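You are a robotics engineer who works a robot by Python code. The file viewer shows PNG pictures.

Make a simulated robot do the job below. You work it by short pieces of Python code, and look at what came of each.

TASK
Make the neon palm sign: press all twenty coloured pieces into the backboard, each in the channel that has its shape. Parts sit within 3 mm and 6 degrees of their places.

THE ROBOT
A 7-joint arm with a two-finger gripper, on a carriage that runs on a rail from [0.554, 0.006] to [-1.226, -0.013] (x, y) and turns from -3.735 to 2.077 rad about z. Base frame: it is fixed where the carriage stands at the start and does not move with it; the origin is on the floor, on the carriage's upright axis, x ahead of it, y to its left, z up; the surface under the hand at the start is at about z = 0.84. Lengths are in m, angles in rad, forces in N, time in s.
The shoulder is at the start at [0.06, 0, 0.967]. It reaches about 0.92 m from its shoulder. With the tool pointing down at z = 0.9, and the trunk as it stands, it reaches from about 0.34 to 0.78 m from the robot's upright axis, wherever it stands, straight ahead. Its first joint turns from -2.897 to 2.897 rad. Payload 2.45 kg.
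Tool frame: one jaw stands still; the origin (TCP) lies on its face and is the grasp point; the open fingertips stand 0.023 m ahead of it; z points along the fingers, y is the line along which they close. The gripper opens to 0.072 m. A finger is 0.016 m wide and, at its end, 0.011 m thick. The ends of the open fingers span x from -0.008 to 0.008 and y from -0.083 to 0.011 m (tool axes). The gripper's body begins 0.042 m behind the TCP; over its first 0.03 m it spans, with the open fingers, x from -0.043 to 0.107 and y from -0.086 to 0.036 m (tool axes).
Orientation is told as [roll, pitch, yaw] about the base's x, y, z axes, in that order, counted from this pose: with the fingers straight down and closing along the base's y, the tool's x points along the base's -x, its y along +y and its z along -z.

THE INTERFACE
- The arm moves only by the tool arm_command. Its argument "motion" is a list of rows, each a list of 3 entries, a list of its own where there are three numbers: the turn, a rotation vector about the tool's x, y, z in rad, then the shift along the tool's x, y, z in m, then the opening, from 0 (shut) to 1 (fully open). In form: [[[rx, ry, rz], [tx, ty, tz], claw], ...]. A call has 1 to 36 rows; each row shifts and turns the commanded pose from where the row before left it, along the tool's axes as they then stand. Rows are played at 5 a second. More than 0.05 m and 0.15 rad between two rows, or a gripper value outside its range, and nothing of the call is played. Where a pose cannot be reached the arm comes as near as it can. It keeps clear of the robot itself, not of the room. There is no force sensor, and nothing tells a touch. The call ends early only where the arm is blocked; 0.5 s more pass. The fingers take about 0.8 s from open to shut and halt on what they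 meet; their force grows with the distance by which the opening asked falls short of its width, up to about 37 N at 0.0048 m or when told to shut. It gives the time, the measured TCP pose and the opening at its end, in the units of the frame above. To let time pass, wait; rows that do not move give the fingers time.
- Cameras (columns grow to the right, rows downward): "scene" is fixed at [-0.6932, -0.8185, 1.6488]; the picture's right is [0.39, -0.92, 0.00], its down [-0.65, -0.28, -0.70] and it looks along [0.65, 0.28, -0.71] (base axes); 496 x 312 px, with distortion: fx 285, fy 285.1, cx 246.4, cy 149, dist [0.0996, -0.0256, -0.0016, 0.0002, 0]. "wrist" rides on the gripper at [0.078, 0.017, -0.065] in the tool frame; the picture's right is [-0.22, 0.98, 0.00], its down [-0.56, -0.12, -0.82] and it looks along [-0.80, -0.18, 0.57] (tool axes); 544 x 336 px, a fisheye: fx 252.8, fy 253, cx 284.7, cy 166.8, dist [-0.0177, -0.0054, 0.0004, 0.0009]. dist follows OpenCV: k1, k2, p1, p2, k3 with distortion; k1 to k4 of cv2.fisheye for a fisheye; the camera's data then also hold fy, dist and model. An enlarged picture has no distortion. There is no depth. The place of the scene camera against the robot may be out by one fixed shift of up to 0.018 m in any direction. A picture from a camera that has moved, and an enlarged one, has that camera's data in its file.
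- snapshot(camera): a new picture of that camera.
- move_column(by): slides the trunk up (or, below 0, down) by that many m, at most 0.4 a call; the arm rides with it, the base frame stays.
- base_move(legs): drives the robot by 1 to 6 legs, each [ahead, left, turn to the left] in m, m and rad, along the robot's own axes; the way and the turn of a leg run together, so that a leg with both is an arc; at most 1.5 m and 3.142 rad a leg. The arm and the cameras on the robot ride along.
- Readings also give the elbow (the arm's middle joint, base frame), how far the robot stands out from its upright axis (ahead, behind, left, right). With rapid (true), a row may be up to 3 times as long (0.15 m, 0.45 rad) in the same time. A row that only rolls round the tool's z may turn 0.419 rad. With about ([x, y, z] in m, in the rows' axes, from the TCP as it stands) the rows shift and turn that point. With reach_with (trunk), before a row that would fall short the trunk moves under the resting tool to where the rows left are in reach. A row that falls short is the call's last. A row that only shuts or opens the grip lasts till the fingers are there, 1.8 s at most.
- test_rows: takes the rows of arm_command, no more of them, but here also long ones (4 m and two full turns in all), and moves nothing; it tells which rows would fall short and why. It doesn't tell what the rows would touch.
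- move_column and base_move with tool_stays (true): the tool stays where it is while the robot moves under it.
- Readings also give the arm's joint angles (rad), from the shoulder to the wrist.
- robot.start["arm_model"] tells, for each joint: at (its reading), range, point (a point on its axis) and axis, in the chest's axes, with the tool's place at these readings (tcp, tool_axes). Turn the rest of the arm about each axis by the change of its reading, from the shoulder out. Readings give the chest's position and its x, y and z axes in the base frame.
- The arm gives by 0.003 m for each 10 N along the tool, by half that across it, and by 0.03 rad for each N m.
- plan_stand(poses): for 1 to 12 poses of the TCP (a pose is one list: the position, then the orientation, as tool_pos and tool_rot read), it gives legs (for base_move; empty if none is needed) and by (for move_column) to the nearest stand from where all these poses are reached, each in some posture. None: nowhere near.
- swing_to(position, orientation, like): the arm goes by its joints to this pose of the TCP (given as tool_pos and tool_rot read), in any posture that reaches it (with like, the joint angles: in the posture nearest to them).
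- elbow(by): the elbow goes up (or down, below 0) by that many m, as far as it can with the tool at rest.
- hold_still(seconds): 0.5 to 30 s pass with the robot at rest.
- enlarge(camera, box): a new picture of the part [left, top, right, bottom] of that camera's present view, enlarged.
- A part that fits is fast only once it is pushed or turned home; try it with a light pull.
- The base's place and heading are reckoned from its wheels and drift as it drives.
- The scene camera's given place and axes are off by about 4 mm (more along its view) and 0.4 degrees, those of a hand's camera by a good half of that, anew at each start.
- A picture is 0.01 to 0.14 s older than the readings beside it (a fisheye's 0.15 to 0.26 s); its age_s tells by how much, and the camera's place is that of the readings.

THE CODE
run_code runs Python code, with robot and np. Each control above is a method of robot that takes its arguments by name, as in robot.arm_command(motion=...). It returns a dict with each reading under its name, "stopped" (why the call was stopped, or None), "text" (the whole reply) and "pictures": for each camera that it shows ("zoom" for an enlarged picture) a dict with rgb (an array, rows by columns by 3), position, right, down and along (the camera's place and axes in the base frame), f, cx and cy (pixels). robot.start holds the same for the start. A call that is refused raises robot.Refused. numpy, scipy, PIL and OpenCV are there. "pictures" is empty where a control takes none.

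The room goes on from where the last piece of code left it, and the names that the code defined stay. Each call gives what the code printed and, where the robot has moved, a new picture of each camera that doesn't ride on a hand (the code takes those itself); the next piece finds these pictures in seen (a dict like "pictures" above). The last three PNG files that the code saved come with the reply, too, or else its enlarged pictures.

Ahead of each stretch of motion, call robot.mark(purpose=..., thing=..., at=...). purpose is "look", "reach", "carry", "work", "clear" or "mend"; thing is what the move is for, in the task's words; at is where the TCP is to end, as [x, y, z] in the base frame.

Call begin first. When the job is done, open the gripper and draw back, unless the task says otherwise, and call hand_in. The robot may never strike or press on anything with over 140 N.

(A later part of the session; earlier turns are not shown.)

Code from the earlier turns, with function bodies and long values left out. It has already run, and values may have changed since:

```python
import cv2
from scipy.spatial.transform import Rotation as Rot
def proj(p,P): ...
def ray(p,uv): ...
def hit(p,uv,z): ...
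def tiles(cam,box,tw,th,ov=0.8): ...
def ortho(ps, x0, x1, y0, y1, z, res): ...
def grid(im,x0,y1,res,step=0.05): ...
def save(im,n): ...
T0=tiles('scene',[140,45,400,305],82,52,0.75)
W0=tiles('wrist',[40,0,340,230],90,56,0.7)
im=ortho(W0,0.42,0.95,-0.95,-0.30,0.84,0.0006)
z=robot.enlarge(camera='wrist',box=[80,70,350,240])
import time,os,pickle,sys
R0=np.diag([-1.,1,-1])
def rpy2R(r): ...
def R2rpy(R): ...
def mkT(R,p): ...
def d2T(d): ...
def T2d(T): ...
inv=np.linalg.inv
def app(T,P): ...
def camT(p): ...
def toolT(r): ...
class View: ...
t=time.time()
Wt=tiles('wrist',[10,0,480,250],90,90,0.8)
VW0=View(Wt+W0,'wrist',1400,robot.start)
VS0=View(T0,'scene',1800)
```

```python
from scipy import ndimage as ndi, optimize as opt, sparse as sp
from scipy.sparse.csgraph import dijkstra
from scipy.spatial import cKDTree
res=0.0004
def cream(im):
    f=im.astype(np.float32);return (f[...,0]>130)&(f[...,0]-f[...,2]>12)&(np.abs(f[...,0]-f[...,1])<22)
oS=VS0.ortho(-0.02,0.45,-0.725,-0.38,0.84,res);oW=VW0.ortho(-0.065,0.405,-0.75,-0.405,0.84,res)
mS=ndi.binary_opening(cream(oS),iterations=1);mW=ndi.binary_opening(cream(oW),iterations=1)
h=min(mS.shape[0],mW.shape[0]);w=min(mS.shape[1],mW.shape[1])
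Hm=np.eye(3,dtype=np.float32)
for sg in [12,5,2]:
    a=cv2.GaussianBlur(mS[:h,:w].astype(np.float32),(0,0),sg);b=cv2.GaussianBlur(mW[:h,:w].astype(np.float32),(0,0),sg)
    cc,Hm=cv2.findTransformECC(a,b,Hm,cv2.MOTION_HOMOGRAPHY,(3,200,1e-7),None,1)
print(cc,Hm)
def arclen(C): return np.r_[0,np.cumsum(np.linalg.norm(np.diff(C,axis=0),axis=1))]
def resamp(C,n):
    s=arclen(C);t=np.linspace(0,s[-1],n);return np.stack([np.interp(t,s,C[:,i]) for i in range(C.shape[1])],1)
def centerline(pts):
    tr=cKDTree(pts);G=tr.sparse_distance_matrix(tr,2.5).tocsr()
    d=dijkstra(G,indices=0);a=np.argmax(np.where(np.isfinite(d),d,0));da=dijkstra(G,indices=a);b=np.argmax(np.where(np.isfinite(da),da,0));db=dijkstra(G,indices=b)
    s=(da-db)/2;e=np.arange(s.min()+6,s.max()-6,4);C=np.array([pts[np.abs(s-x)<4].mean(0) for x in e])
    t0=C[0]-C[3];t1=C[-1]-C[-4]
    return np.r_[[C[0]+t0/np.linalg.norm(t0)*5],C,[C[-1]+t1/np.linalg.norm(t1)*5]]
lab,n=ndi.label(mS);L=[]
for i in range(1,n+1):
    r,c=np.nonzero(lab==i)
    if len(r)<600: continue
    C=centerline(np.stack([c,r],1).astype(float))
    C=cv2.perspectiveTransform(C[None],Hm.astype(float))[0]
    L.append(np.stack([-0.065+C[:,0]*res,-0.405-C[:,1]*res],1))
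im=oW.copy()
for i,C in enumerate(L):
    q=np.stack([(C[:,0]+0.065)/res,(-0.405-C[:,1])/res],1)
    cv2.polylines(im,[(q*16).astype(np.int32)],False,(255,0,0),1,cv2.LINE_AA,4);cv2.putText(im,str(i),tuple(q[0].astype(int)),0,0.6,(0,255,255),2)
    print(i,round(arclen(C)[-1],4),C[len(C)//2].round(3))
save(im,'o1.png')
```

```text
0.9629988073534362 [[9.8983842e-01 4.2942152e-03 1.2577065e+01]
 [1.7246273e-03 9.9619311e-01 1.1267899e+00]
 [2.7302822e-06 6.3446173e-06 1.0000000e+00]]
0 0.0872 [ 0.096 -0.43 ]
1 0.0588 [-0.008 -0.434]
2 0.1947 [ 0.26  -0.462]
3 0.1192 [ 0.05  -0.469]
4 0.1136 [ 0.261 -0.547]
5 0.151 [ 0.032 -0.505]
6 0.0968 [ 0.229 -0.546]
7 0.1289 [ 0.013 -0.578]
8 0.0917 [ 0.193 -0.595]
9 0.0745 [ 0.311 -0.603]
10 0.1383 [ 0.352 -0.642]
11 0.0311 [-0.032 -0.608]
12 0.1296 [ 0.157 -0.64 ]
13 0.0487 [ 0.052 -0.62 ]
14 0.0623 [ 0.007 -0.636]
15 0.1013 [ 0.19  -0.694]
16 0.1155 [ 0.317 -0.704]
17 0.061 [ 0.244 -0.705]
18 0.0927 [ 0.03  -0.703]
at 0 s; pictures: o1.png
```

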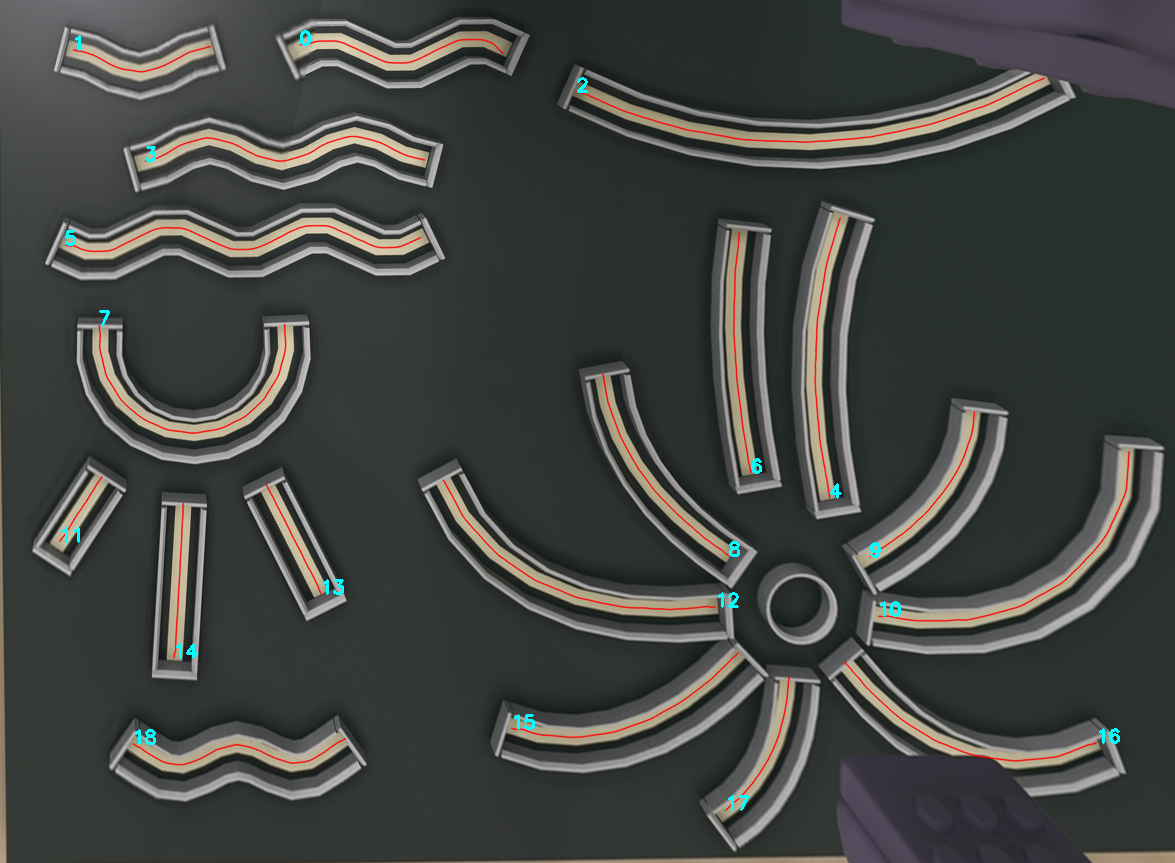

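```python
def tang(C):
    D=np.diff(C,axis=0);D/=np.linalg.norm(D,axis=1)[:,None]
    T=np.r_[D[:1],D[:-1]+D[1:],D[-1:]];T/=np.linalg.norm(T,axis=1)[:,None]
    return T,np.stack([-T[:,1],T[:,0]],1)
def z3(P,z): return np.concatenate([P,np.broadcast_to(np.asarray(z,float),P.shape[:-1])[...,None]],-1)
def extend(C,a,b):
    t0=C[0]-C[2];t1=C[-1]-C[-3]
    return np.r_[[C[0]+a*t0/np.linalg.norm(t0)],C,[C[-1]+b*t1/np.linalg.norm(t1)]]
CH=[resamp(extend(C,0.002,0.002),int(arclen(C)[-1]/0.0035)+2) for C in L]
PR=np.array([0.00315,0.0066,0.0088,0.006,0.0002,0.0022,0.0105,0.0127]) # ws wi wo H hs te ri ro
DOT=np.array([0.2535,-0.6445])
PR[6]=0.0105;PR[7]=0.0130
Xn=inv(toolT(robot.start))@VW0.Tn
def raybox(o,P,lo,hi):
    d=P-o;d=np.where(np.abs(d)<1e-9,1e-9,d);t0=(lo-o)/d;t1=(hi-o)/d
    a=np.minimum(t0,t1).max(-1);b=np.maximum(t0,t1).min(-1);return (a<b)&(a<1)&(b>0)
XC=Xn.copy()
def fing_occ(v,P,T,mg=0.002):
    if v.kind!='wrist': return np.zeros(P.shape[:-1],bool)
    Q=app(XC@inv(T),P);o=XC[:3,3];g=v.rd['grip_width']
    m=np.array([mg]*3)
    return raybox(o,Q,np.array([-.008,0,-.05])-m,np.array([.008,.013,.023])+m)|raybox(o,Q,np.array([-.008,-g-.013,-.05])-m,np.array([.008,-g,.023])+m)|raybox(o,Q,np.array([-.03,-.09,-.08]),np.array([.03,.04,-.039]))
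def board_samples(v,skip=()):
    # edge samples in the board frame: point, tangent, outward dir, sign, type, channel, node, d(profile)
    cam=v.Tb[:3,3];ws,wi,wo,H,hs,te,ri,ro=PR;out=[]
    for ci,C in enumerate(CH):
        if ci in skip: continue
        T,N=tang(C);s=arclen(C);sl=(cam[:2]-C)/cam[2];m=(sl*N).sum(1);l=(sl*T).sum(1);idx=np.arange(len(C))
        free=(s>0.002+np.maximum(-l,0)*H*1.2)&(s[-1]-s>0.002+np.maximum(l,0)*H*1.2);mid=(s>0.001)&(s[-1]-s>0.001)
        for sd in (1,-1):
            mm=m*sd
            for ty,(d,h,sg,ok,jd,jh) in enumerate([(ws,hs,-1,free&(mm<0.55)&(mm>-1.3),0,4),(wo,H,-1,mid&(mm<0.0),2,3),(wo,0,-1,mid&(mm>0.3),2,-1),(wi,0,1,free&(mm<-0.3)&(mm>-1.3),1,-1)]):
                k=idx[ok]
                if len(k)==0: continue
                out.append(np.c_[z3(C[k]+sd*d*N[k],h),z3(T[k],0),z3(sd*N[k],0),np.tile([sg,ty,ci,jd,jh,sd],(len(k),1)),k])
        for e,k,o in ((0,0,-T[0]),(1,len(C)-1,T[-1])):
            mm=sl[k]@o
            for ty,(d,h,sg,ok,jd,jh,lat) in enumerate([(0,hs,-1,mm<-0.15 and abs(m[k])<0.6,-1,4,[-.0015,0,.0015]),(te,H,-1,mm<0,5,3,[-.005,-.002,.002,.005]),(te,0,-1,mm>0.3,5,-1,[-.005,-.002,.002,.005])]):
                if not ok: continue
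                for a in lat: out.append(np.r_[C[k]+o*d+a*N[k],h,N[k],0,o,0,sg,ty if ty else 4,ci,jd,jh,0,-1-e][None])
    if 19 not in skip:
        a=np.linspace(0,2*np.pi,24,endpoint=False);N=np.c_[np.cos(a),np.sin(a)];T=np.c_[-N[:,1],N[:,0]];mm=N@((cam[:2]-DOT)/cam[2])
        for ty,(d,h,sg,ok,jd,jh) in [(1,(ro,H,-1,mm<0,7,3)),(2,(ro,0,-1,mm>0.3,7,-1)),(3,(ri,0,1,(mm<-0.3),6,-1))]:
            k=np.nonzero(ok)[0]
            if len(k): out.append(np.c_[z3(DOT+d*N[k],h),z3(T[k],0),z3(N[k],0),np.tile([sg,ty,19,jd,jh,0],(len(k),1)),k])
    return np.concatenate(out)
def board_meas(v,rng,skip=(),occ=None):
    S=board_samples(v,skip);S=S[~fing_occ(v,S[:,:3],v.Tb)]
    if occ is not None: S=S[~occ(S[:,:3])]
    P=S[:,:3];u=v.proj(P,v.Tb);H,W=v.img.shape[:2]
    ok=(u[:,0]>20)&(u[:,0]<W-20)&(u[:,1]>20)&(u[:,1]<H-20);S=S[ok];P=P[ok];u=u[ok]
    t=v.proj(P+1e-4*S[:,3:6],v.Tb)-u;t/=np.linalg.norm(t,axis=1)[:,None];n=np.c_[-t[:,1],t[:,0]]
    sc=((v.proj(P+1e-4*S[:,6:9],v.Tb)-u)*n).sum(1)/1e-4;n*=np.sign(sc)[:,None];sc=np.abs(sc)
    R=np.clip(rng*sc,2.0,40);K=int(R.max())+5;o=np.arange(-K,K+.01,0.5)
    I=sum(v.samp(u[:,None]+o[None,:,None]*n[:,None]+a*t[:,None]) for a in (-2,0,2))/3
    g=I.mean(-1);G=ndi.gaussian_filter1d(g,2,axis=1,order=1)*2*S[:,9:10]
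    sco=np.where(np.abs(o)[None]<=R[:,None],G*np.exp(-0.5*(o[None]/R[:,None])**2),-1)
    j=sco.argmax(1).clip(8,len(o)-9);r=np.arange(len(j))
    for _ in range(2): j=(j+(G[r,j+1]>G[r,j]).astype(int)-(G[r,j-1]>G[r,j]).astype(int)).clip(8,len(o)-9)
    a,b,c=G[r,j-1],G[r,j],G[r,j+1];off=o[j]+0.25*(a-c)/np.minimum(a-2*b+c,-1e-6)
    ci=I[r,j-5];co=I[r,j+5];ty=S[:,10]
    sat=lambda c:c.max(1)-c.min(1)
    iscream=(ci[:,0]-ci[:,2]>6)&(ci.mean(1)>95)&(np.abs(ci[:,0]-ci[:,1])<30)
    good=(b>np.where((ty==0)|(ty==4),9,np.where(ty==1,7,3)))&(b>=a)&(b>=c)&(np.abs(off)<R)&(sat(co)<30)&(I.min((1,2))>0)
    good&=np.where((ty==0)|(ty==4),iscream,sat(ci)<28)
    return dict(S=S[good],q=(u+off[:,None]*n)[good],n=n[good],sc=sc[good],tot=len(S))
def jac_pt(v,T,P,q,n):
    u=v.proj(P,T);r=((u-q)*n).sum(1)
    g=np.stack([((v.proj(P+1e-6*e,T)-u)*n).sum(1)/1e-6 for e in np.eye(3)],1)
    # camera moved by (w about its centre, t) in world axes
    Jc=np.c_[-np.cross(P-T[:3,3],g),-g]
    return r,g,Jc
def updT(T,d):
    T=T.copy();T[:3,:3]=Rot.from_rotvec(d[:3]).as_matrix()@T[:3,:3];T[:3,3]+=d[3:];return T
TW=np.array([1,1,.5,.5,1.])
def wts(M,r,sig=0.5):
    s=np.hypot(sig,0.00008*M['sc']);return TW[M['S'][:,10].astype(int)]/s/np.sqrt(1+(r/(2*s))**2)
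def pose_fit(v,rngs=(.002,.0015,.001,.0007),skip=(),occ=None,pri=(0.01,0.005)):
    T0=v.Tb.copy();pw=np.r_[[1/pri[0]]*3,[1/pri[1]]*3]
    for rng in rngs:
        M=board_meas(v,rng,skip,occ)
        for it in range(5):
            r,g,J=jac_pt(v,v.Tb,M['S'][:,:3],M['q'],M['n']);w=wts(M,r,max(0.5,np.median(np.abs(r))))
            d0=np.r_[Rot.from_matrix(v.Tb[:3,:3]@T0[:3,:3].T).as_rotvec(),v.Tb[:3,3]-T0[:3,3]]
            A=np.r_[J*w[:,None],np.diag(pw)];d=np.linalg.lstsq(A,-np.r_[r*w,d0*pw],rcond=None)[0];v.Tb=updT(v.Tb,d)
    v.info=A.T@A;v.M=M
    return len(r),M['tot'],np.median(np.abs(r)).round(2),(1e3*np.median(np.abs(r)/M['sc'])).round(3)
def BA(vs,rng,fixprof=False,smooth=0.00025):
    global DOT,PR
    off=np.r_[0,np.cumsum([len(C)+2 for C in CH])];iD=off[-1];iP=iD+2;iV=iP+8;NP=iV+6*len(vs)
    Hs=np.zeros((NP,NP));bs=np.zeros(NP);st=[]
    for vi,v in enumerate(vs):
        M=board_meas(v,rng,getattr(v,'skip',()),getattr(v,'occ',None));S=M['S'];r,g,Jc=jac_pt(v,v.Tb,S[:,:3],M['q'],M['n']);w=wts(M,r,max(0.5,np.median(np.abs(r))))*getattr(v,'wt',1);n=len(r)
        J=np.zeros((n,NP));k=np.arange(n);go=(g*S[:,6:9]).sum(1);ci=S[:,11].astype(int);nd=S[:,15].astype(int);jd=S[:,12].astype(int);jh=S[:,13].astype(int)
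        a=(ci<19)&(nd>=0);J[k[a],off[ci[a]]+nd[a]]=go[a]*S[a,14]
        a=(ci<19)&(nd<0);J[k[a],off[ci[a]+1]+nd[a]]=go[a]
        a=ci==19;J[a,iD:iD+2]=g[a,:2]
        a=jd>=0;J[k[a],iP+jd[a]]=go[a];a=jh>=0;J[k[a],iP+jh[a]]=g[a,2]
        J[:,iV+6*vi:iV+6*vi+6]=Jc;J=sp.csr_matrix(J*w[:,None]);Hs+=(J.T@J).toarray();bs-=J.T@(r*w)
        st.append((n,np.median(np.abs(r)).round(2)))
    for ci,C in enumerate(CH):
        n=len(C);T,N=tang(C);k2=((C[:-2]-2*C[1:-1]+C[2:])*N[1:-1]).sum(1)
        D=np.diff(np.eye(n),2,axis=0);w=1/smooth/np.sqrt(1+(k2/0.0002)**2)**.7;w[[0,-1]]=1/0.00003
        if ci in(11,13,14): w[:]=1/3e-6
        sl=slice(off[ci],off[ci]+n);Hs[sl,sl]+=D.T@(D*w[:,None]**2);bs[sl]-=D.T@(k2*w*w)
    pw=np.r_[np.full(iP,1/0.002),np.full(8,1e7 if fixprof else 1/0.0005),np.tile([100]*3+[100]*3,len(vs))]
    d=np.linalg.solve(Hs+np.diag(pw**2),bs)
    for ci,C in enumerate(CH):
        n=len(C);T,N=tang(C);C=C+N*d[off[ci]:off[ci]+n,None];f=np.linspace(0,1,n)
        CH[ci]=C+T*(f*d[off[ci+1]-2]-(1-f)*d[off[ci+1]-1])[:,None]
    DOT=DOT+d[iD:iP];PR=PR+d[iP:iV]
    for vi,v in enumerate(vs): v.Tb=updT(v.Tb,d[iV+6*vi:iV+6*vi+6])
    return st,(np.abs(d[:iP]).max()*1e3).round(2)
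ZB=0.84
VW0.Tb=VW0.Tn.copy();VW0.Tb[2,3]-=ZB
# scene pose from the homography
gp=np.array([[c,r] for c in range(50,1150,100) for r in range(50,850,100)],float)
Ps=np.c_[-0.02+gp[:,0]*res,-0.38-gp[:,1]*res,np.full(len(gp),0.84)];q=cv2.perspectiveTransform(gp[None],Hm.astype(float))[0]
Pw=np.c_[-0.065+q[:,0]*res,-0.405-q[:,1]*res,np.zeros(len(gp))];us=VS0.proj(Ps,VS0.Tn)
Tb=VS0.Tn.copy();Tb[2,3]-=ZB
o=opt.least_squares(lambda d:(VS0.proj(Pw,updT(Tb,d))-us).ravel(),np.zeros(6),x_scale=0.01);print(o.x.round(4),np.abs(o.fun).max());VS0.Tb=updT(Tb,o.x)
for v in (VW0,VS0): print(pose_fit(v))
for rng in (.0025,.002,.002,.0015,.0015,.001,.001,.001): print(BA([VW0,VS0],rng),(PR*1e3).round(2))
def drawboard(v,x0,x1,y0,y1,res,z=0.0):
    im=v.ortho(x0,x1,y0,y1,z,res,v.Tb);cam=v.Tb[:3,3]
    S=board_samples(v);P=S[:,:3];Q=cam+(P-cam)*((z-cam[2])/(P[:,2]-cam[2]))[:,None]
    for q,s in zip(Q,S): cv2.circle(im,(int((q[0]-x0)/res*16),int((y1-q[1])/res*16)),18,[(255,0,0),(0,255,0),(0,160,255),(255,0,255),(255,128,0)][int(s[10])],-1,cv2.LINE_AA,4)
    return im
save(drawboard(VW0,-.06,.41,-.75,-.4,.00033),'o1.png');save(drawboard(VS0,-.06,.41,-.75,-.4,.00033),'o2.png')
print(VW0.Tb[:3,3],VS0.Tb[:3,3])
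```

```text
[ 0.0001  0.005   0.0011 -0.0289 -0.0227 -0.0039] 0.5798860644173942
(1958, 2099, np.float64(0.5), np.float64(0.18))
(2036, 2213, np.float64(0.28), np.float64(0.235))
([(2041, np.float64(0.68)), (2048, np.float64(0.3))], np.float64(2.39)) [ 3.19  6.77  8.87  5.29  0.17  2.64 11.21 13.53]
([(2066, np.float64(0.13)), (2052, np.float64(0.08))], np.float64(1.38)) [ 3.19  6.76  8.88  5.26  0.2   2.72 11.72 13.94]
([(2064, np.float64(0.09)), (2055, np.float64(0.08))], np.float64(1.05)) [ 3.19  6.76  8.88  5.27  0.2   2.71 11.84 13.97]
([(2014, np.float64(0.08)), (2039, np.float64(0.08))], np.float64(0.35)) [ 3.19  6.71  8.9   5.23  0.19  2.73 11.81 13.99]
([(2019, np.float64(0.07)), (2040, np.float64(0.08))], np.float64(0.27)) [ 3.19  6.7   8.89  5.23  0.19  2.72 11.81 13.99]
([(2069, np.float64(0.07)), (2040, np.float64(0.08))], np.float64(0.26)) [ 3.19  6.7   8.9   5.22  0.18  2.74 11.79 13.99]
([(2075, np.float64(0.07)), (2041, np.float64(0.08))], np.float64(0.28)) [ 3.19  6.7   8.9   5.22  0.19  2.72 11.79 13.99]
([(2070, np.float64(0.08)), (2042, np.float64(0.08))], np.float64(0.26)) [ 3.19  6.7   8.9   5.22  0.18  2.74 11.79 13.99]
[-0.00182997 -0.34715816  0.34658675] [-0.7220499  -0.84163859  0.80579012]
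at 0 s; pictures: o1.png, o2.png
```

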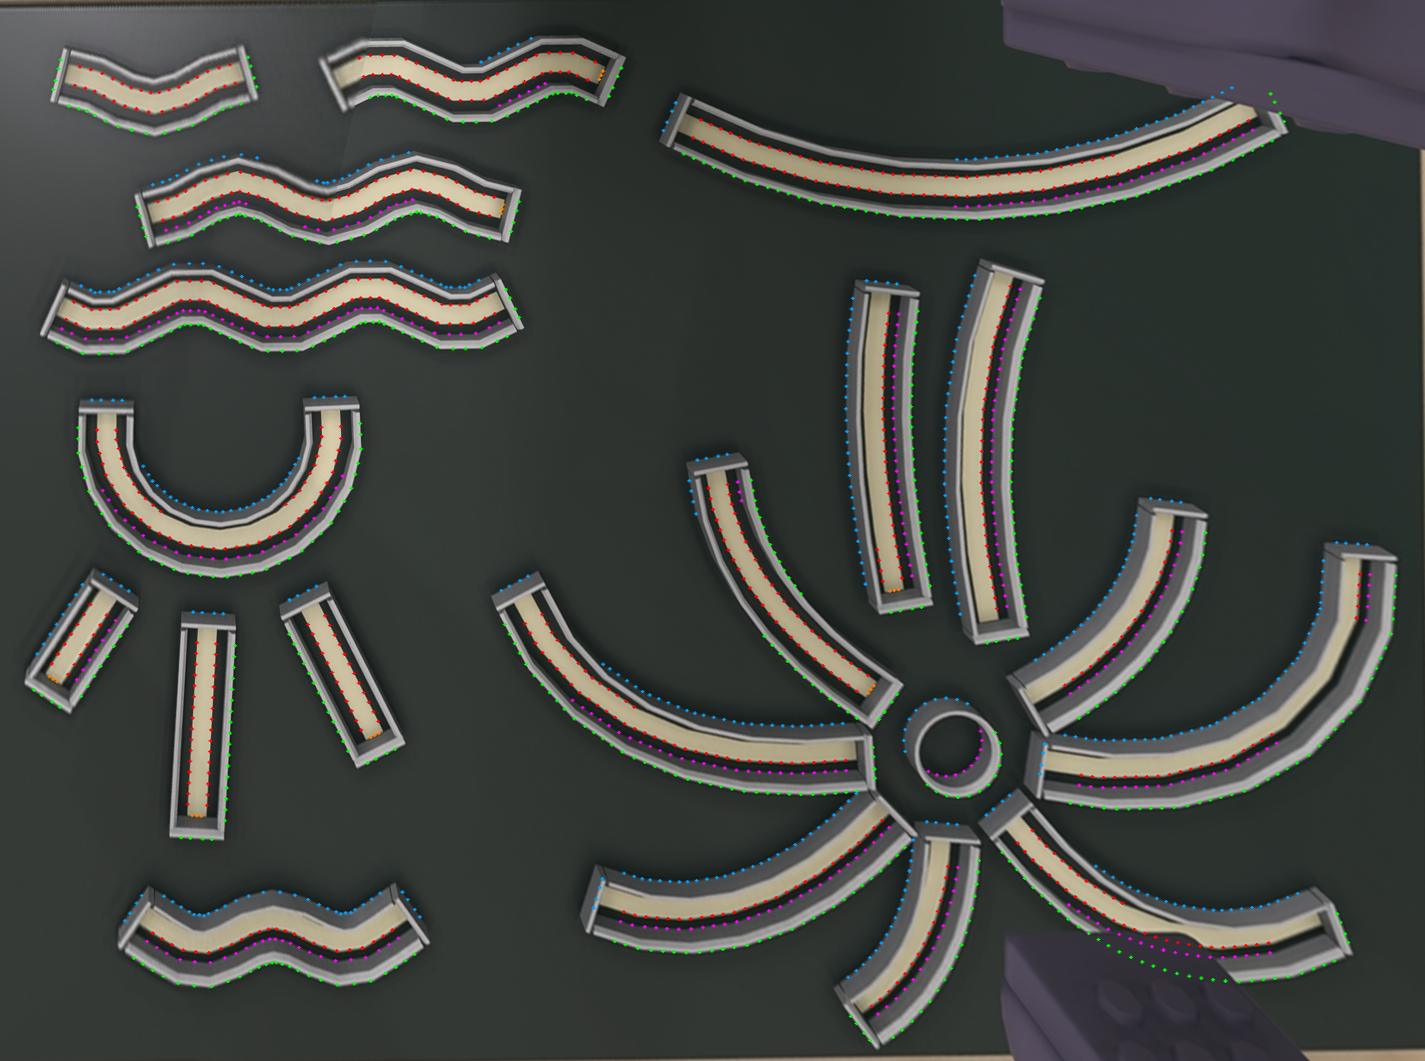

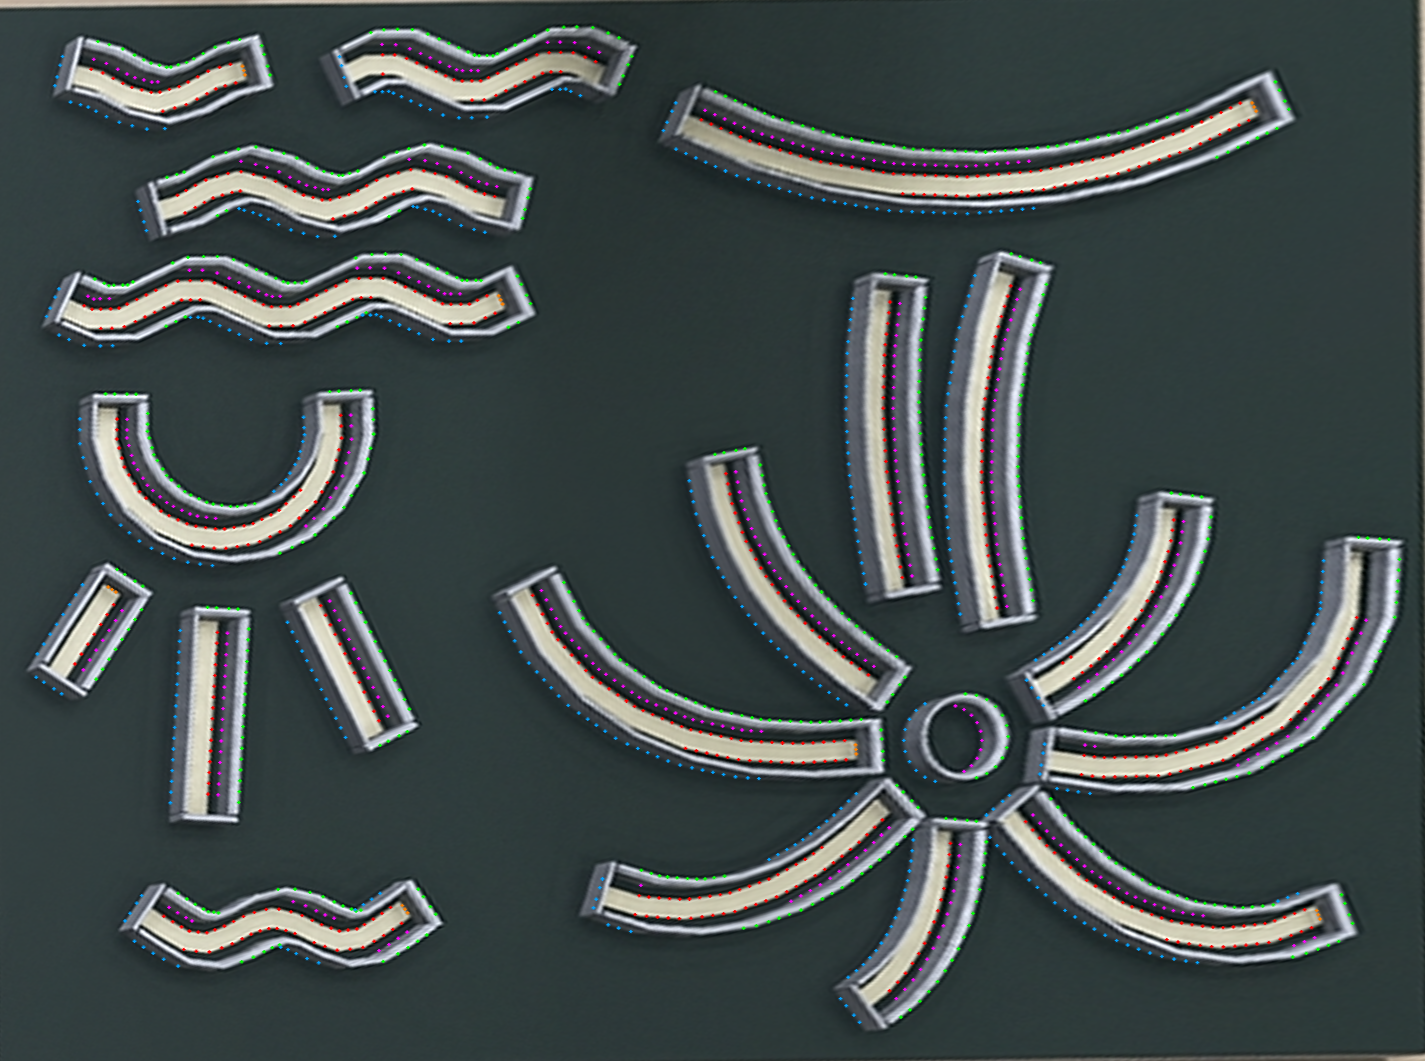

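```python
def end_score(ci,e,vs,ext):
    C=CH[ci];T,N=tang(C);k=0 if e==0 else -1;o=-T[0] if e==0 else T[-1];ws,wi,wo,H,hs,te,ri,ro=PR;sc=np.zeros(len(ext))
    for v in vs:
        cam=v.Tb[:3,3];mm=(cam[:2]-C[k])@o/cam[2]
        for d,h,ok,lat,cap in [(0,hs,mm<-.15,[-.001,0,.001],40),(te,H,mm<0,[-.006,-.004,.004,.006],60),(te,0,mm>.2,[-.006,-.004,.004,.006],25),(0.0015,H,mm>0.1,[-.0047,.0047],50)]:
            if not ok: continue
            P=z3(C[k]+(ext[:,None,None]+d)*o+np.array(lat)[None,:,None]*N[k],h);oo=np.r_[o,0]*0.0005
            g=(v.samp(v.proj(P-oo,v.Tb))-v.samp(v.proj(P+oo,v.Tb))).mean(-1)
            if d==0.0015: g=-g
            sc+=np.clip(g/cap,-1,1).mean(1)*~fing_occ(v,P[:,0],v.Tb)
    return sc
ext=np.arange(-.006,.0081,.0002)
for ci in range(19):
    b=[ext[ndi.gaussian_filter1d(end_score(ci,e,[VW0,VS0],ext),1.5).argmax()] for e in (0,1)]
    print(ci,np.round(np.array(b)*1e3,1),end='; ')
    b=[x if x>0.001 else 1e-6 for x in b]
    if max(b)>0.001: C=extend(CH[ci],*b);CH[ci]=resamp(C,int(arclen(C)[-1]/0.0035)+2)
for rng in (.0012,.001,.001,.001): print(BA([VW0,VS0],rng),(PR*1e3).round(2))
def rescale(s,c,vs):
    global DOT,PR
    for i in range(19): CH[i]=c+(CH[i]-c)*s
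    DOT=c+(DOT-c)*s;PR=PR*s
    for v in vs: v.Tb[:2,3]=c+(v.Tb[:2,3]-c)*s;v.Tb[2,3]*=s
rescale(0.97,VW0.Tb[:2,3].copy(),[VW0,VS0]);ZB=VW0.Tn[2,3]-VW0.Tb[2,3];print(ZB)
print([round(arclen(C)[-1]*1e3,1) for C in CH])
save(drawboard(VW0,-.06,.41,-.75,-.4,.00033),'o1.png')
z=robot.enlarge(camera='scene',box=[140,235,200,275])['pictures']['zoom']['rgb'];z2=robot.enlarge(camera='scene',box=[200,245,260,290])['pictures']['zoom']['rgb']
save(cv2.resize(np.concatenate([z,z2],1),None,fx=1.5,fy=1.5,interpolation=cv2.INTER_CUBIC),'z.png')
```

```text
0 [ 3.8 -0. ]; 1 [-0.2 -0.2]; 2 [-0. -0.]; 3 [-0. -0.]; 4 [-0.  -0.2]; 5 [-0. -0.]; 6 [-0. -0.]; 7 [-0.  -0.2]; 8 [-0. -0.]; 9 [ 5.4 -0.2]; 10 [ 4.8 -0.2]; 11 [-0. -0.]; 12 [-0.  -0.2]; 13 [-0.  -0.2]; 14 [-0.2 -0. ]; 15 [ 3.4 -0.2]; 16 [-0.  -0.2]; 17 [-0.2 -0.2]; 18 [-0.2 -0.2]; ([(2079, np.float64(0.08)), (2059, np.float64(0.08))], np.float64(0.96)) [ 3.19  6.7   8.9   5.22  0.19  2.73 11.79 13.99]
([(2092, np.float64(0.08)), (2062, np.float64(0.08))], np.float64(0.59)) [ 3.19  6.7   8.9   5.22  0.19  2.74 11.79 13.99]
([(2094, np.float64(0.07)), (2062, np.float64(0.08))], np.float64(0.28)) [ 3.19  6.7   8.89  5.23  0.19  2.73 11.79 13.99]
([(2091, np.float64(0.07)), (2063, np.float64(0.08))], np.float64(0.28)) [ 3.19  6.7   8.9   5.22  0.19  2.74 11.79 13.99]
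0.8514242767071503
[np.float64(89.4), np.float64(60.1), np.float64(192.1), np.float64(119.8), np.float64(112.6), np.float64(149.7), np.float64(96.4), np.float64(125.6), np.float64(90.3), np.float64(78.3), np.float64(141.6), np.float64(34.0), np.float64(128.6), np.float64(48.2), np.float64(62.2), np.float64(102.5), np.float64(115.3), np.float64(64.3), np.float64(92.6)]
at 0 s; pictures: o1.png, z.png
```

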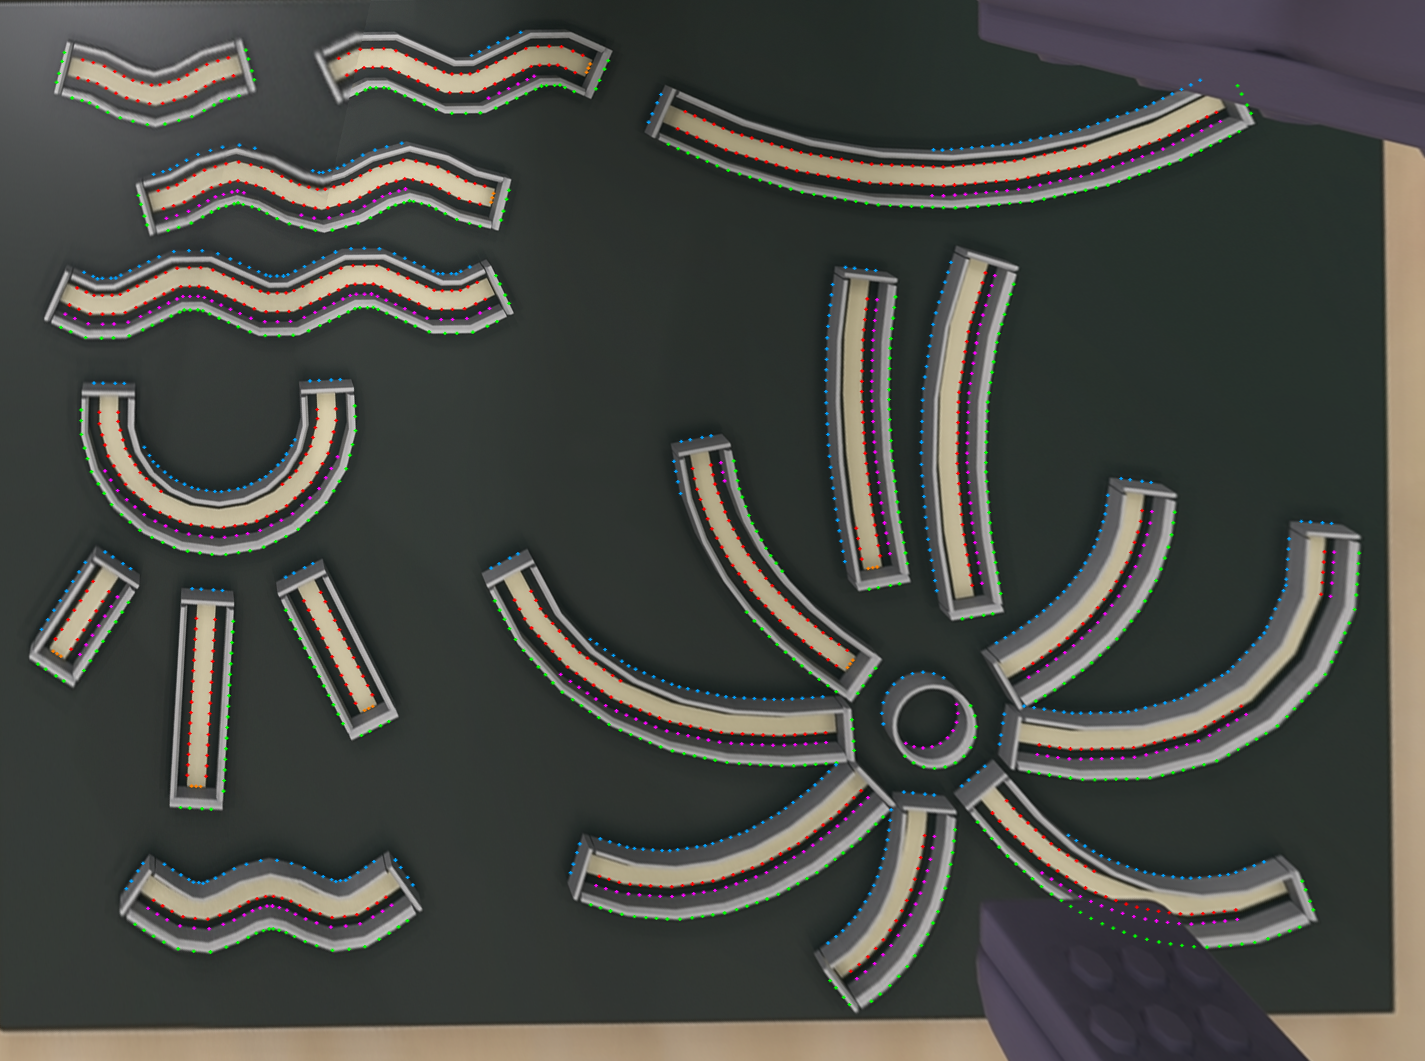

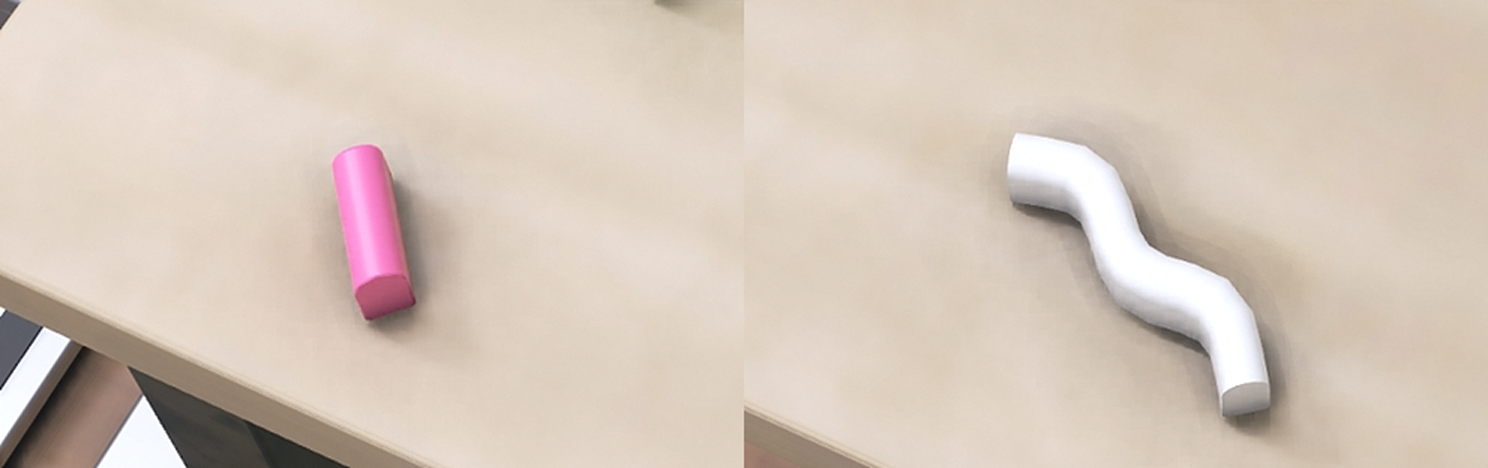

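```python
PP=np.array([0.006,0.020,0.006,0.0,0.011,0.020,0.003,0.0]) # half width, height, top radius(z), end gap, dot r, dot h, dot edge, bottom bevel
ZT=-0.012
def pcen(ci): return DOT if ci==19 else resamp(CH[ci],51).mean(0)
def smoothN(C):
    T,N=tang(C);T=ndi.gaussian_filter1d(T,0.5,axis=0,mode='nearest');T/=np.linalg.norm(T,axis=1)[:,None];return T,np.stack([-T[:,1],T[:,0]],1)
def pmesh(ci,pp=None):
    a,H,rz,eg,dr,dh,de,bv=PP if pp is None else pp
    if ci==19:
        t=np.linspace(0,2*np.pi,41);ph=np.linspace(0,np.pi/2,7)
        pr=np.r_[[[1e-5,0],[dr-bv,0],[dr,max(bv,1e-4)],[dr,(dh-de)/3],[dr,(dh-de)*2/3]],np.c_[dr-de+de*np.cos(ph),dh-de+de*np.sin(ph)],[[1e-5,dh]]]
        return np.stack([np.cos(t)[:,None]*pr[:,0],np.sin(t)[:,None]*pr[:,0],0*t[:,None]+pr[:,1]],-1)
    C=CH[ci]-pcen(ci);T,N=smoothN(C);C=C+T*np.linspace(eg,-eg,len(C))[:,None]
    ph=np.linspace(0,np.pi,19);h=H-rz;b=max(bv,1e-4)
    pr=np.r_[[[0,0],[a/2,0],[a-bv,0],[a,b],[a,h/3],[a,2*h/3]],np.c_[a*np.cos(ph),h+rz*np.sin(ph)],[[-a,2*h/3],[-a,h/3],[-a,b],[bv-a,0],[-a/2,0],[0,0]]]
    return z3(C[:,None]+N[:,None]*pr[None,:,:1],pr[None,:,1])
def fillmesh(U,shape,caps=True):
    m=np.zeros(shape,np.uint8);Q=(U*16).round().astype(np.int32)
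    for i in range(len(Q)-1): cv2.fillConvexPoly(m,cv2.convexHull(np.r_[Q[i],Q[i+1]]),1,8,4)
    return m
def planar(x,y,th,z): return mkT(Rot.from_rotvec([0,0,th]).as_matrix(),[x,y,z])
def sil_samples(v,Tc,ci,Tp):
    # returns index weights of mesh points that lie on the outline, with outward normals
    Mh=pmesh(ci);U=v.proj(app(Tp,Mh),Tc);n,m=U.shape[:2];I=np.arange(n*m).reshape(n,m);cand=[]
    if ci==19:
        Uf=U.reshape(-1,2);h=cv2.convexHull(Uf.astype(np.float32),returnPoints=False)[:,0];c=Uf.mean(0);o=[]
        for a,b in zip(h,np.roll(h,1)):
            e=Uf[b]-Uf[a];l=np.linalg.norm(e)
            if l<0.5: continue
            nn=np.array([-e[1],e[0]])/l;nn*=np.sign(nn@(Uf[a]-c));k=int(l//12)+1
            for f in (np.arange(k)+.5)/k: o.append([a,b,f,*nn])
        return np.array(o)
    for i in range(n-1):
        Um=(U[i]+U[i+1])/2;E=U[i+1]-U[i];e=E.mean(0);e/=np.linalg.norm(e)+1e-9
        for sg in (1,-1):
            nn=sg*np.array([-e[1],e[0]]);j=(Um@nn).argmax()
            for _ in range(2):
                ee=E[j]/(np.linalg.norm(E[j])+1e-9);nn=sg*np.array([-ee[1],ee[0]]);j=(Um@nn).argmax()
            cand.append([I[i,j],I[i+1,j],.5,*nn])
    for i in (0,n-1):
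        c=U[i].mean(0)
        for j in list(range(0,6))+list(range(6,24,2))+list(range(24,m-1)):
            e=U[i,j+1]-U[i,j];l=np.linalg.norm(e)
            if l<0.4 or j in (2,m-4): continue
            nn=np.array([-e[1],e[0]])/l;nn*=np.sign(nn@(U[i,j]-c));cand.append([I[i,j],I[i,j+1],.5,*nn])
    S=np.array(cand);Uf=U.reshape(-1,2);u=(Uf[S[:,0].astype(int)]+Uf[S[:,1].astype(int)])/2
    lo=np.floor(Uf.min(0))-12;sz=(np.ceil(Uf.max(0))-lo+12).astype(int);mk=fillmesh(U-lo,(sz[1],sz[0]))
    ok=np.ones(len(S),bool)
    for d in (2,4,7):
        q=(u+d*S[:,3:5]-lo).round().astype(int);ok&=mk[q[:,1],q[:,0]]==0
    return S[ok]
def spts(S,Mh):
    F=Mh.reshape(-1,3);return F[S[:,0].astype(int)]*(1-S[:,2:3])+F[S[:,1].astype(int)]*S[:,2:3]
COL={'blue':[0,1,3,5],'orange':[2,19],'yellow':[4,6],'pink':[7,11,13,14],'green':[8,9,10,12,15,16,17],'white':[18]}
CN={i:k for k,l in COL.items() for i in l}
def colmask(im,c):
    sh=im.shape;h=cv2.cvtColor(np.ascontiguousarray(im.astype(np.uint8).reshape(-1,1,3)),cv2.COLOR_RGB2HSV).reshape(sh).astype(int);H,S,V=h[...,0],h[...,1],h[...,2]
    return {'blue':(H>92)&(H<116)&(S>95)&(V>50),'orange':(H>5)&(H<20)&(S>135)&(V>70),'yellow':(H>=20)&(H<35)&(S>120)&(V>70),'pink':(H>150)&(H<178)&(S>65)&(V>60),'green':(H>50)&(H<85)&(S>85)&(V>62),'white':(S<24)&(V>125)}[c]
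def piece_meas(v,Tc,ci,Tp,rng,occ=None,zmin=None):
    S=sil_samples(v,Tc,ci,Tp);Pl=spts(S,pmesh(ci));P=app(Tp,Pl);ok=~fing_occ(v,P,Tc,0.0012)
    if occ is not None: ok&=~occ(P)
    if zmin is not None: ok&=Pl[:,2]>zmin
    u=v.proj(P,Tc);H,W=v.img.shape[:2];ok&=(u[:,0]>20)&(u[:,0]<W-20)&(u[:,1]>20)&(u[:,1]<H-20)
    S=S[ok];P=P[ok];u=u[ok];Pl=Pl[ok];n=S[:,3:5];t=np.c_[-n[:,1],n[:,0]]
    sc=v.F/np.linalg.norm(P-Tc[:3,3],axis=1);R=np.clip(rng*sc,2,60);K=int(R.max())+6;o=np.arange(-K,K+.01,.5)
    I=sum(v.samp(u[:,None]+o[None,:,None]*n[:,None]+a*t[:,None]) for a in (-1.5,0,1.5))/3
    c=CN[ci];r_,g_,b_=I[...,0],I[...,1],I[...,2];tot=(r_+g_+b_)+120
    f={'blue':b_-r_,'orange':r_-b_,'yellow':(r_+g_)/2-b_,'pink':(r_+b_)/2-g_,'green':g_-(r_+b_)/2,'white':(b_-r_)*1.5+b_*0.5}[c]
    if c!='white': f=f/tot*400
    G=-ndi.gaussian_filter1d(f,2,axis=1,order=1)*2
    cm=colmask(I,c);sh=6;inn=np.roll(cm,sh,1)|np.roll(cm,sh+3,1);out=~np.roll(cm,-sh,1) if c!='white' else np.ones_like(cm)
    sco=np.where((np.abs(o)[None]<=R[:,None])&inn&out,G*np.exp(-.5*(o[None]/R[:,None])**2),-1)
    j=sco.argmax(1).clip(8,len(o)-9);r=np.arange(len(j));has=sco.max(1)>0
    # refine on plain colour difference
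    dc=I[r,j-5]-I[r,j+5];dc/=np.linalg.norm(dc,axis=1)[:,None]+1e-6;G2=-ndi.gaussian_filter1d((I*dc[:,None]).sum(-1),2,axis=1,order=1)*2
    for _ in range(3): j=(j+(G2[r,j+1]>G2[r,j]).astype(int)-(G2[r,j-1]>G2[r,j]).astype(int)).clip(8,len(o)-9)
    a,b,c_=G2[r,j-1],G2[r,j],G2[r,j+1];off=o[j]+(.25*(a-c_)/np.minimum(a-2*b+c_,-1e-6)).clip(-.5,.5)
    good=has&(b>3)&(I.max(2).min(1)>0)
    return dict(S=S[good],q=(u+off[:,None]*n)[good],n=n[good],sc=sc[good],tot=len(S))
def piece_fit(vs,ci,Tfun,x,pri,rngs=(.003,.002,.0012,.0008),occ=None,zmin=None):
    # vs: list of (view, camera pose); Tfun(x) -> piece pose in the frame of those camera poses
    x=np.array(x,float);x0=x.copy();pw=1/np.array(pri,float);Mh=pmesh(ci)
    for rng in rngs:
        Ms=[piece_meas(v,Tc,ci,Tfun(x),rng,occ,zmin) for v,Tc in vs];Pl=[spts(M['S'],Mh) for M in Ms];sc=np.concatenate([M['sc'] for M in Ms])
        f=lambda x:np.concatenate([((v.proj(app(Tfun(x),P),Tc)-M['q'])*M['n']).sum(1) for (v,Tc),M,P in zip(vs,Ms,Pl)])
        for it in range(6):
            r=f(x);J=np.stack([(f(x+1e-6*e)-r)/1e-6 for e in np.eye(len(x))],1);s=np.hypot(.35,max(.00015,np.median(np.abs(r)/sc))*sc);w=1/s/np.sqrt(1+(r/(2*s))**2)
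            A=np.r_[J*w[:,None],np.diag(pw)];x=x+np.linalg.lstsq(A,-np.r_[r*w,(x-x0)*pw],rcond=None)[0]
    e=np.abs(f(x))/sc*1e3
    return x,dict(n=len(r),tot=sum(M['tot'] for M in Ms),med=np.median(e).round(3),p90=np.percentile(e,90).round(3),sd=np.sqrt(np.diag(inv(A.T@A))),Ms=Ms)
# coarse matching in the scene view
v=VS0;Pg=v.hit(np.stack(np.meshgrid(np.arange(v.img.shape[1]),np.arange(v.img.shape[0])),-1),ZT+0.01,v.Tb)
ontab=(Pg[...,1]<-0.345)&(Pg[...,1]>-0.93)&(Pg[...,0]>-0.5)&(Pg[...,0]<0.8)&((Pg[...,0]<-0.08)|(Pg[...,0]>0.41))
BL=[]
for c in COL:
    lab,n=ndi.label(ndi.binary_opening(colmask(v.img,c)&ontab,iterations=1))
    for i in range(1,n+1):
        m=lab==i
        if m.sum()>400: BL.append((c,m));print(c,m.sum(),Pg[m].mean(0).round(3))
```

```text
blue 1323 [ 0.723 -0.645 -0.002]
blue 2767 [ 0.513 -0.859 -0.002]
blue 6901 [-0.176 -0.466 -0.002]
blue 4897 [-0.3   -0.42  -0.002]
orange 2625 [ 0.564 -0.668 -0.002]
orange 1893 [-0.295 -0.836 -0.002]
yellow 1524 [ 0.611 -0.425 -0.002]
yellow 2855 [ 0.625 -0.574 -0.002]
pink 3032 [ 0.479 -0.468 -0.002]
pink 2244 [-0.157 -0.411 -0.002]
pink 3542 [-0.312 -0.637 -0.002]
pink 2054 [-0.458 -0.488 -0.002]
green 1888 [ 0.489 -0.393 -0.002]
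green 3657 [ 0.51  -0.562 -0.002]
green 6422 [-0.167 -0.537 -0.002]
green 4456 [-0.169 -0.59  -0.002]
green 7157 [-0.166 -0.713 -0.002]
green 4170 [-0.334 -0.49  -0.002]
white 1705 [-0.141 -0.363 -0.002]
white 6433 [-0.427 -0.665 -0.002]
white 440 [-0.493 -0.576 -0.002]
white 415 [-0.491 -0.605 -0.002]
at 0 s; pictures: none, as the robot has not moved
```

```python
v=VS0
def rmask(v,Tc,ci,Tp,lo,shape,k=1): return fillmesh((v.proj(app(Tp,pmesh(ci)[:,::2]),Tc)-lo)*k,shape)
def coarse(ci,m,flip):
    r,c=np.nonzero(m);lo=np.array([c.min()-40,r.min()-40]);sub=m[lo[1]:r.max()+40,lo[0]:c.max()+40]
    P=Pg[m][:,:2];cen=P.mean(0)
    if ci==19: th=0
    else:
        a=np.linalg.svd(P-cen,full_matrices=False)[2][0];d=CH[ci][-1]-CH[ci][0];th=np.arctan2(a[1],a[0])-np.arctan2(d[1],d[0])+flip*np.pi
    def cost(x):
        k=rmask(v,v.Tb,ci,planar(x[0],x[1],x[2],ZT),lo,sub.shape)>0;return 1-(k&sub).sum()/(k|sub).sum()
    x0=np.r_[cen,th];o=opt.minimize(cost,x0,method='Nelder-Mead',options=dict(initial_simplex=np.r_[[x0],x0+np.diag([.004,.004,.2])],xatol=3e-4,fatol=1e-3))
    return o.fun,o.x
RES=[]
for c,m in BL:
    cen=Pg[m].mean(0)
    if c=='white' and m.sum()<3000: continue
    if c=='green' and abs(cen[0]-.51)<.01 and cen[1]<-.5: continue
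    l=sorted([(*coarse(ci,m,f),ci,f) for ci in COL[c] for f in (0,1)],key=lambda t:t[0])
    print(c,cen[:2].round(3),[(t[2],t[3],round(t[0],3)) for t in l[:4]]);RES.append(l)
```

```text
blue [ 0.723 -0.645] [(1, 1, np.float64(0.079)), (1, 0, np.float64(0.277)), (0, 1, np.float64(0.335)), (0, 0, np.float64(0.346))]
blue [ 0.513 -0.859] [(3, 1, np.float64(0.091)), (5, 1, np.float64(0.25)), (0, 1, np.float64(0.262)), (3, 0, np.float64(0.297))]
blue [-0.176 -0.466] [(5, 1, np.float64(0.088)), (3, 1, np.float64(0.227)), (3, 0, np.float64(0.392)), (0, 1, np.float64(0.404))]
blue [-0.3  -0.42] [(0, 1, np.float64(0.088)), (3, 1, np.float64(0.311)), (1, 1, np.float64(0.325)), (5, 0, np.float64(0.327))]
orange [ 0.564 -0.668] [(2, 0, np.float64(0.146)), (19, 0, np.float64(0.785)), (19, 1, np.float64(0.785)), (2, 1, np.float64(0.787))]
orange [-0.295 -0.836] [(19, 0, np.float64(0.158)), (19, 1, np.float64(0.158)), (2, 1, np.float64(0.679)), (2, 0, np.float64(0.68))]
yellow [ 0.611 -0.425] [(6, 1, np.float64(0.104)), (4, 1, np.float64(0.176)), (6, 0, np.float64(0.229)), (4, 0, np.float64(0.328))]
yellow [ 0.625 -0.574] [(4, 0, np.float64(0.099)), (6, 0, np.float64(0.169)), (4, 1, np.float64(0.215)), (6, 1, np.float64(0.217))]
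pink [ 0.479 -0.468] [(7, 0, np.float64(0.066)), (14, 0, np.float64(0.483)), (14, 1, np.float64(0.485)), (7, 1, np.float64(0.509))]
pink [-0.157 -0.411] [(14, 1, np.float64(0.026)), (14, 0, np.float64(0.028)), (13, 1, np.float64(0.168)), (13, 0, np.float64(0.168))]
pink [-0.312 -0.637] [(13, 1, np.float64(0.037)), (13, 0, np.float64(0.038)), (14, 0, np.float64(0.253)), (14, 1, np.float64(0.253))]
pink [-0.458 -0.488] [(11, 1, np.float64(0.074)), (11, 0, np.float64(0.075)), (13, 1, np.float64(0.292)), (13, 0, np.float64(0.293))]
green [ 0.489 -0.393] [(17, 1, np.float64(0.096)), (17, 0, np.float64(0.2)), (9, 1, np.float64(0.221)), (9, 0, np.float64(0.299))]
green [-0.167 -0.537] [(10, 1, np.float64(0.106)), (16, 0, np.float64(0.201)), (12, 0, np.float64(0.237)), (15, 1, np.float64(0.264))]
green [-0.169 -0.59 ] [(15, 0, np.float64(0.102)), (8, 1, np.float64(0.213)), (16, 1, np.float64(0.227)), (9, 0, np.float64(0.273))]
green [-0.166 -0.713] [(16, 1, np.float64(0.083)), (15, 0, np.float64(0.143)), (12, 1, np.float64(0.192)), (10, 0, np.float64(0.195))]
green [-0.334 -0.49 ] [(8, 1, np.float64(0.121)), (9, 0, np.float64(0.227)), (15, 0, np.float64(0.246)), (17, 0, np.float64(0.335))]
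white [-0.427 -0.665] [(18, 1, np.float64(0.033)), (18, 0, np.float64(0.388))]
at 0 s; pictures: none, as the robot has not moved
```

```python
PS={l[0][2]:l[0][1].copy() for l in RES}
m=[m for c,m in BL if c=='green' and abs(Pg[m].mean(0)[0]-.51)<.01 and Pg[m].mean(0)[1]<-.5][0]
r,c=np.nonzero(m);lo=np.array([c.min()-40,r.min()-40]);sub=m[lo[1]:r.max()+40,lo[0]:c.max()+40]
def chord(ci): d=CH[ci][-1]-CH[ci][0];return np.arctan2(d[1],d[0])
def bulge(ci):
    C=CH[ci];d=C[-1]-C[0];e=C[len(C)//2]-C[0];return np.sign(d[0]*e[1]-d[1]*e[0])
def cost(x):
    k=(rmask(v,v.Tb,9,planar(*x[:3],ZT),lo,sub.shape)|rmask(v,v.Tb,12,planar(*x[3:],ZT),lo,sub.shape))>0;return 1-(k&sub).sum()/(k|sub).sum()
x0=np.r_[0.517,-0.548,-0.2-chord(9)+(0 if bulge(9)>0 else np.pi),0.497,-0.575,-0.15-chord(12)+(0 if bulge(12)>0 else np.pi)]
for _ in range(2):
    o=opt.minimize(cost,x0,method='Nelder-Mead',options=dict(initial_simplex=np.r_[[x0],x0+np.diag([.004,.004,.1]*2)],xatol=3e-4,fatol=1e-3));x0=o.x
print(o.fun,o.x);PS[9]=o.x[:3];PS[12]=o.x[3:]
WV=[1,2,3,4,9,12]
def vsof(ci): return [(VS0,VS0.Tb)]+([(VW0,VW0.Tb)] if ci in WV else [])
def joint_prof(items,free,rng):
    # items: (ci, views); refine PP[free], ZT and planar poses
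    global PP,ZT
    Ms=[[piece_meas(v,Tc,ci,planar(*PS[ci],ZT),rng) for v,Tc in vs] for ci,vs in items]
    def f(x):
        pp=PP.copy();pp[free]=x[1:1+len(free)];o=[]
        for k,((ci,vs),ms) in enumerate(zip(items,Ms)):
            Mh=pmesh(ci,pp);T=planar(*x[1+len(free)+3*k:][:3],x[0])
            for (v,Tc),M in zip(vs,ms): o.append(((v.proj(app(T,spts(M['S'],Mh)),Tc)-M['q'])*M['n']).sum(1)/np.hypot(.35,.00015*M['sc']))
        return np.concatenate(o+[(x-x0)/np.r_[[.004]*(1+len(free)),[.01,.01,.3]*len(items)]])
    x0=np.r_[ZT,PP[free],np.concatenate([PS[ci] for ci,_ in items])]
    o=opt.least_squares(f,x0,loss='cauchy',f_scale=1.5,x_scale='jac',max_nfev=8);x=o.x
    ZT=x[0];PP[free]=x[1:1+len(free)]
    for k,(ci,_) in enumerate(items): PS[ci]=x[1+len(free)+3*k:][:3].copy()
    print(round(ZT*1e3,2),(PP*1e3).round(2),np.median(np.abs(o.fun)).round(2),(np.sqrt(np.diag(inv(o.jac.T@o.jac)))[:1+len(free)]*1e3).round(2))
for rng in (.004,.003,.002,.0012): joint_prof([(ci,vsof(ci)) for ci in range(20)],[0,1,2,3,4,5,6],rng)
def drawp(v,Tc,ci,Tp,im,f=lambda u:u,col=(255,0,0)):
    S=sil_samples(v,Tc,ci,Tp);u=f(v.proj(app(Tp,spts(S,pmesh(ci))),Tc))
    for q in u: cv2.circle(im,(int(q[0]*16),int(q[1]*16)),16,col,-1,cv2.LINE_AA,4)
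im=VS0.img.copy()
for ci in range(20):
    x,i=piece_fit(vsof(ci),ci,lambda x:planar(*x,ZT),PS[ci],[.01,.01,.3],(.0012,));PS[ci]=x
    print(ci,CN[ci],x.round(4),i['n'],i['tot'],i['med'],i['p90']);drawp(VS0,VS0.Tb,ci,planar(*x,ZT),im,col=(0,0,0))
save(im[750:1480,150:1150],'o1.png');save(cv2.resize(im[40:380,650:1400],None,fx=2,fy=2),'o2.png')
```

```text
0.08768423682238324 [ 0.51746983 -0.547053    2.12016211  0.49868945 -0.56816998 -2.79758625]
Traceback (most recent call last):
  File "code11", line 31, in <module>
    for rng in (.004,.003,.002,.0012): joint_prof([(ci,vsof(ci)) for ci in range(20)],[0,1,2,3,4,5,6],rng)
                                       ~~~~~~~~~~^^^^^^^^^^^^^^^^^^^^^^^^^^^^^^^^^^^^^^^^^^^^^^^^^^^^^^^^^
  File "code11", line 19, in joint_prof
    Ms=[[piece_meas(v,Tc,ci,planar(*PS[ci],ZT),rng) for v,Tc in vs] for ci,vs in items]
         ~~~~~~~~~~^^^^^^^^^^^^^^^^^^^^^^^^^^^^^^^^
  File "code9", line 65, in piece_meas
    sc=v.F/np.linalg.norm(P-Tc[:3,3],axis=1);R=np.clip(rng*sc,2,60);K=int(R.max())+6;o=np.arange(-K,K+.01,.5)
                                                                          ~~~~~^^
ValueError: zero-size array to reduction operation maximum which has no identity
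at 0 s; pictures: none, as the robot has not moved
```

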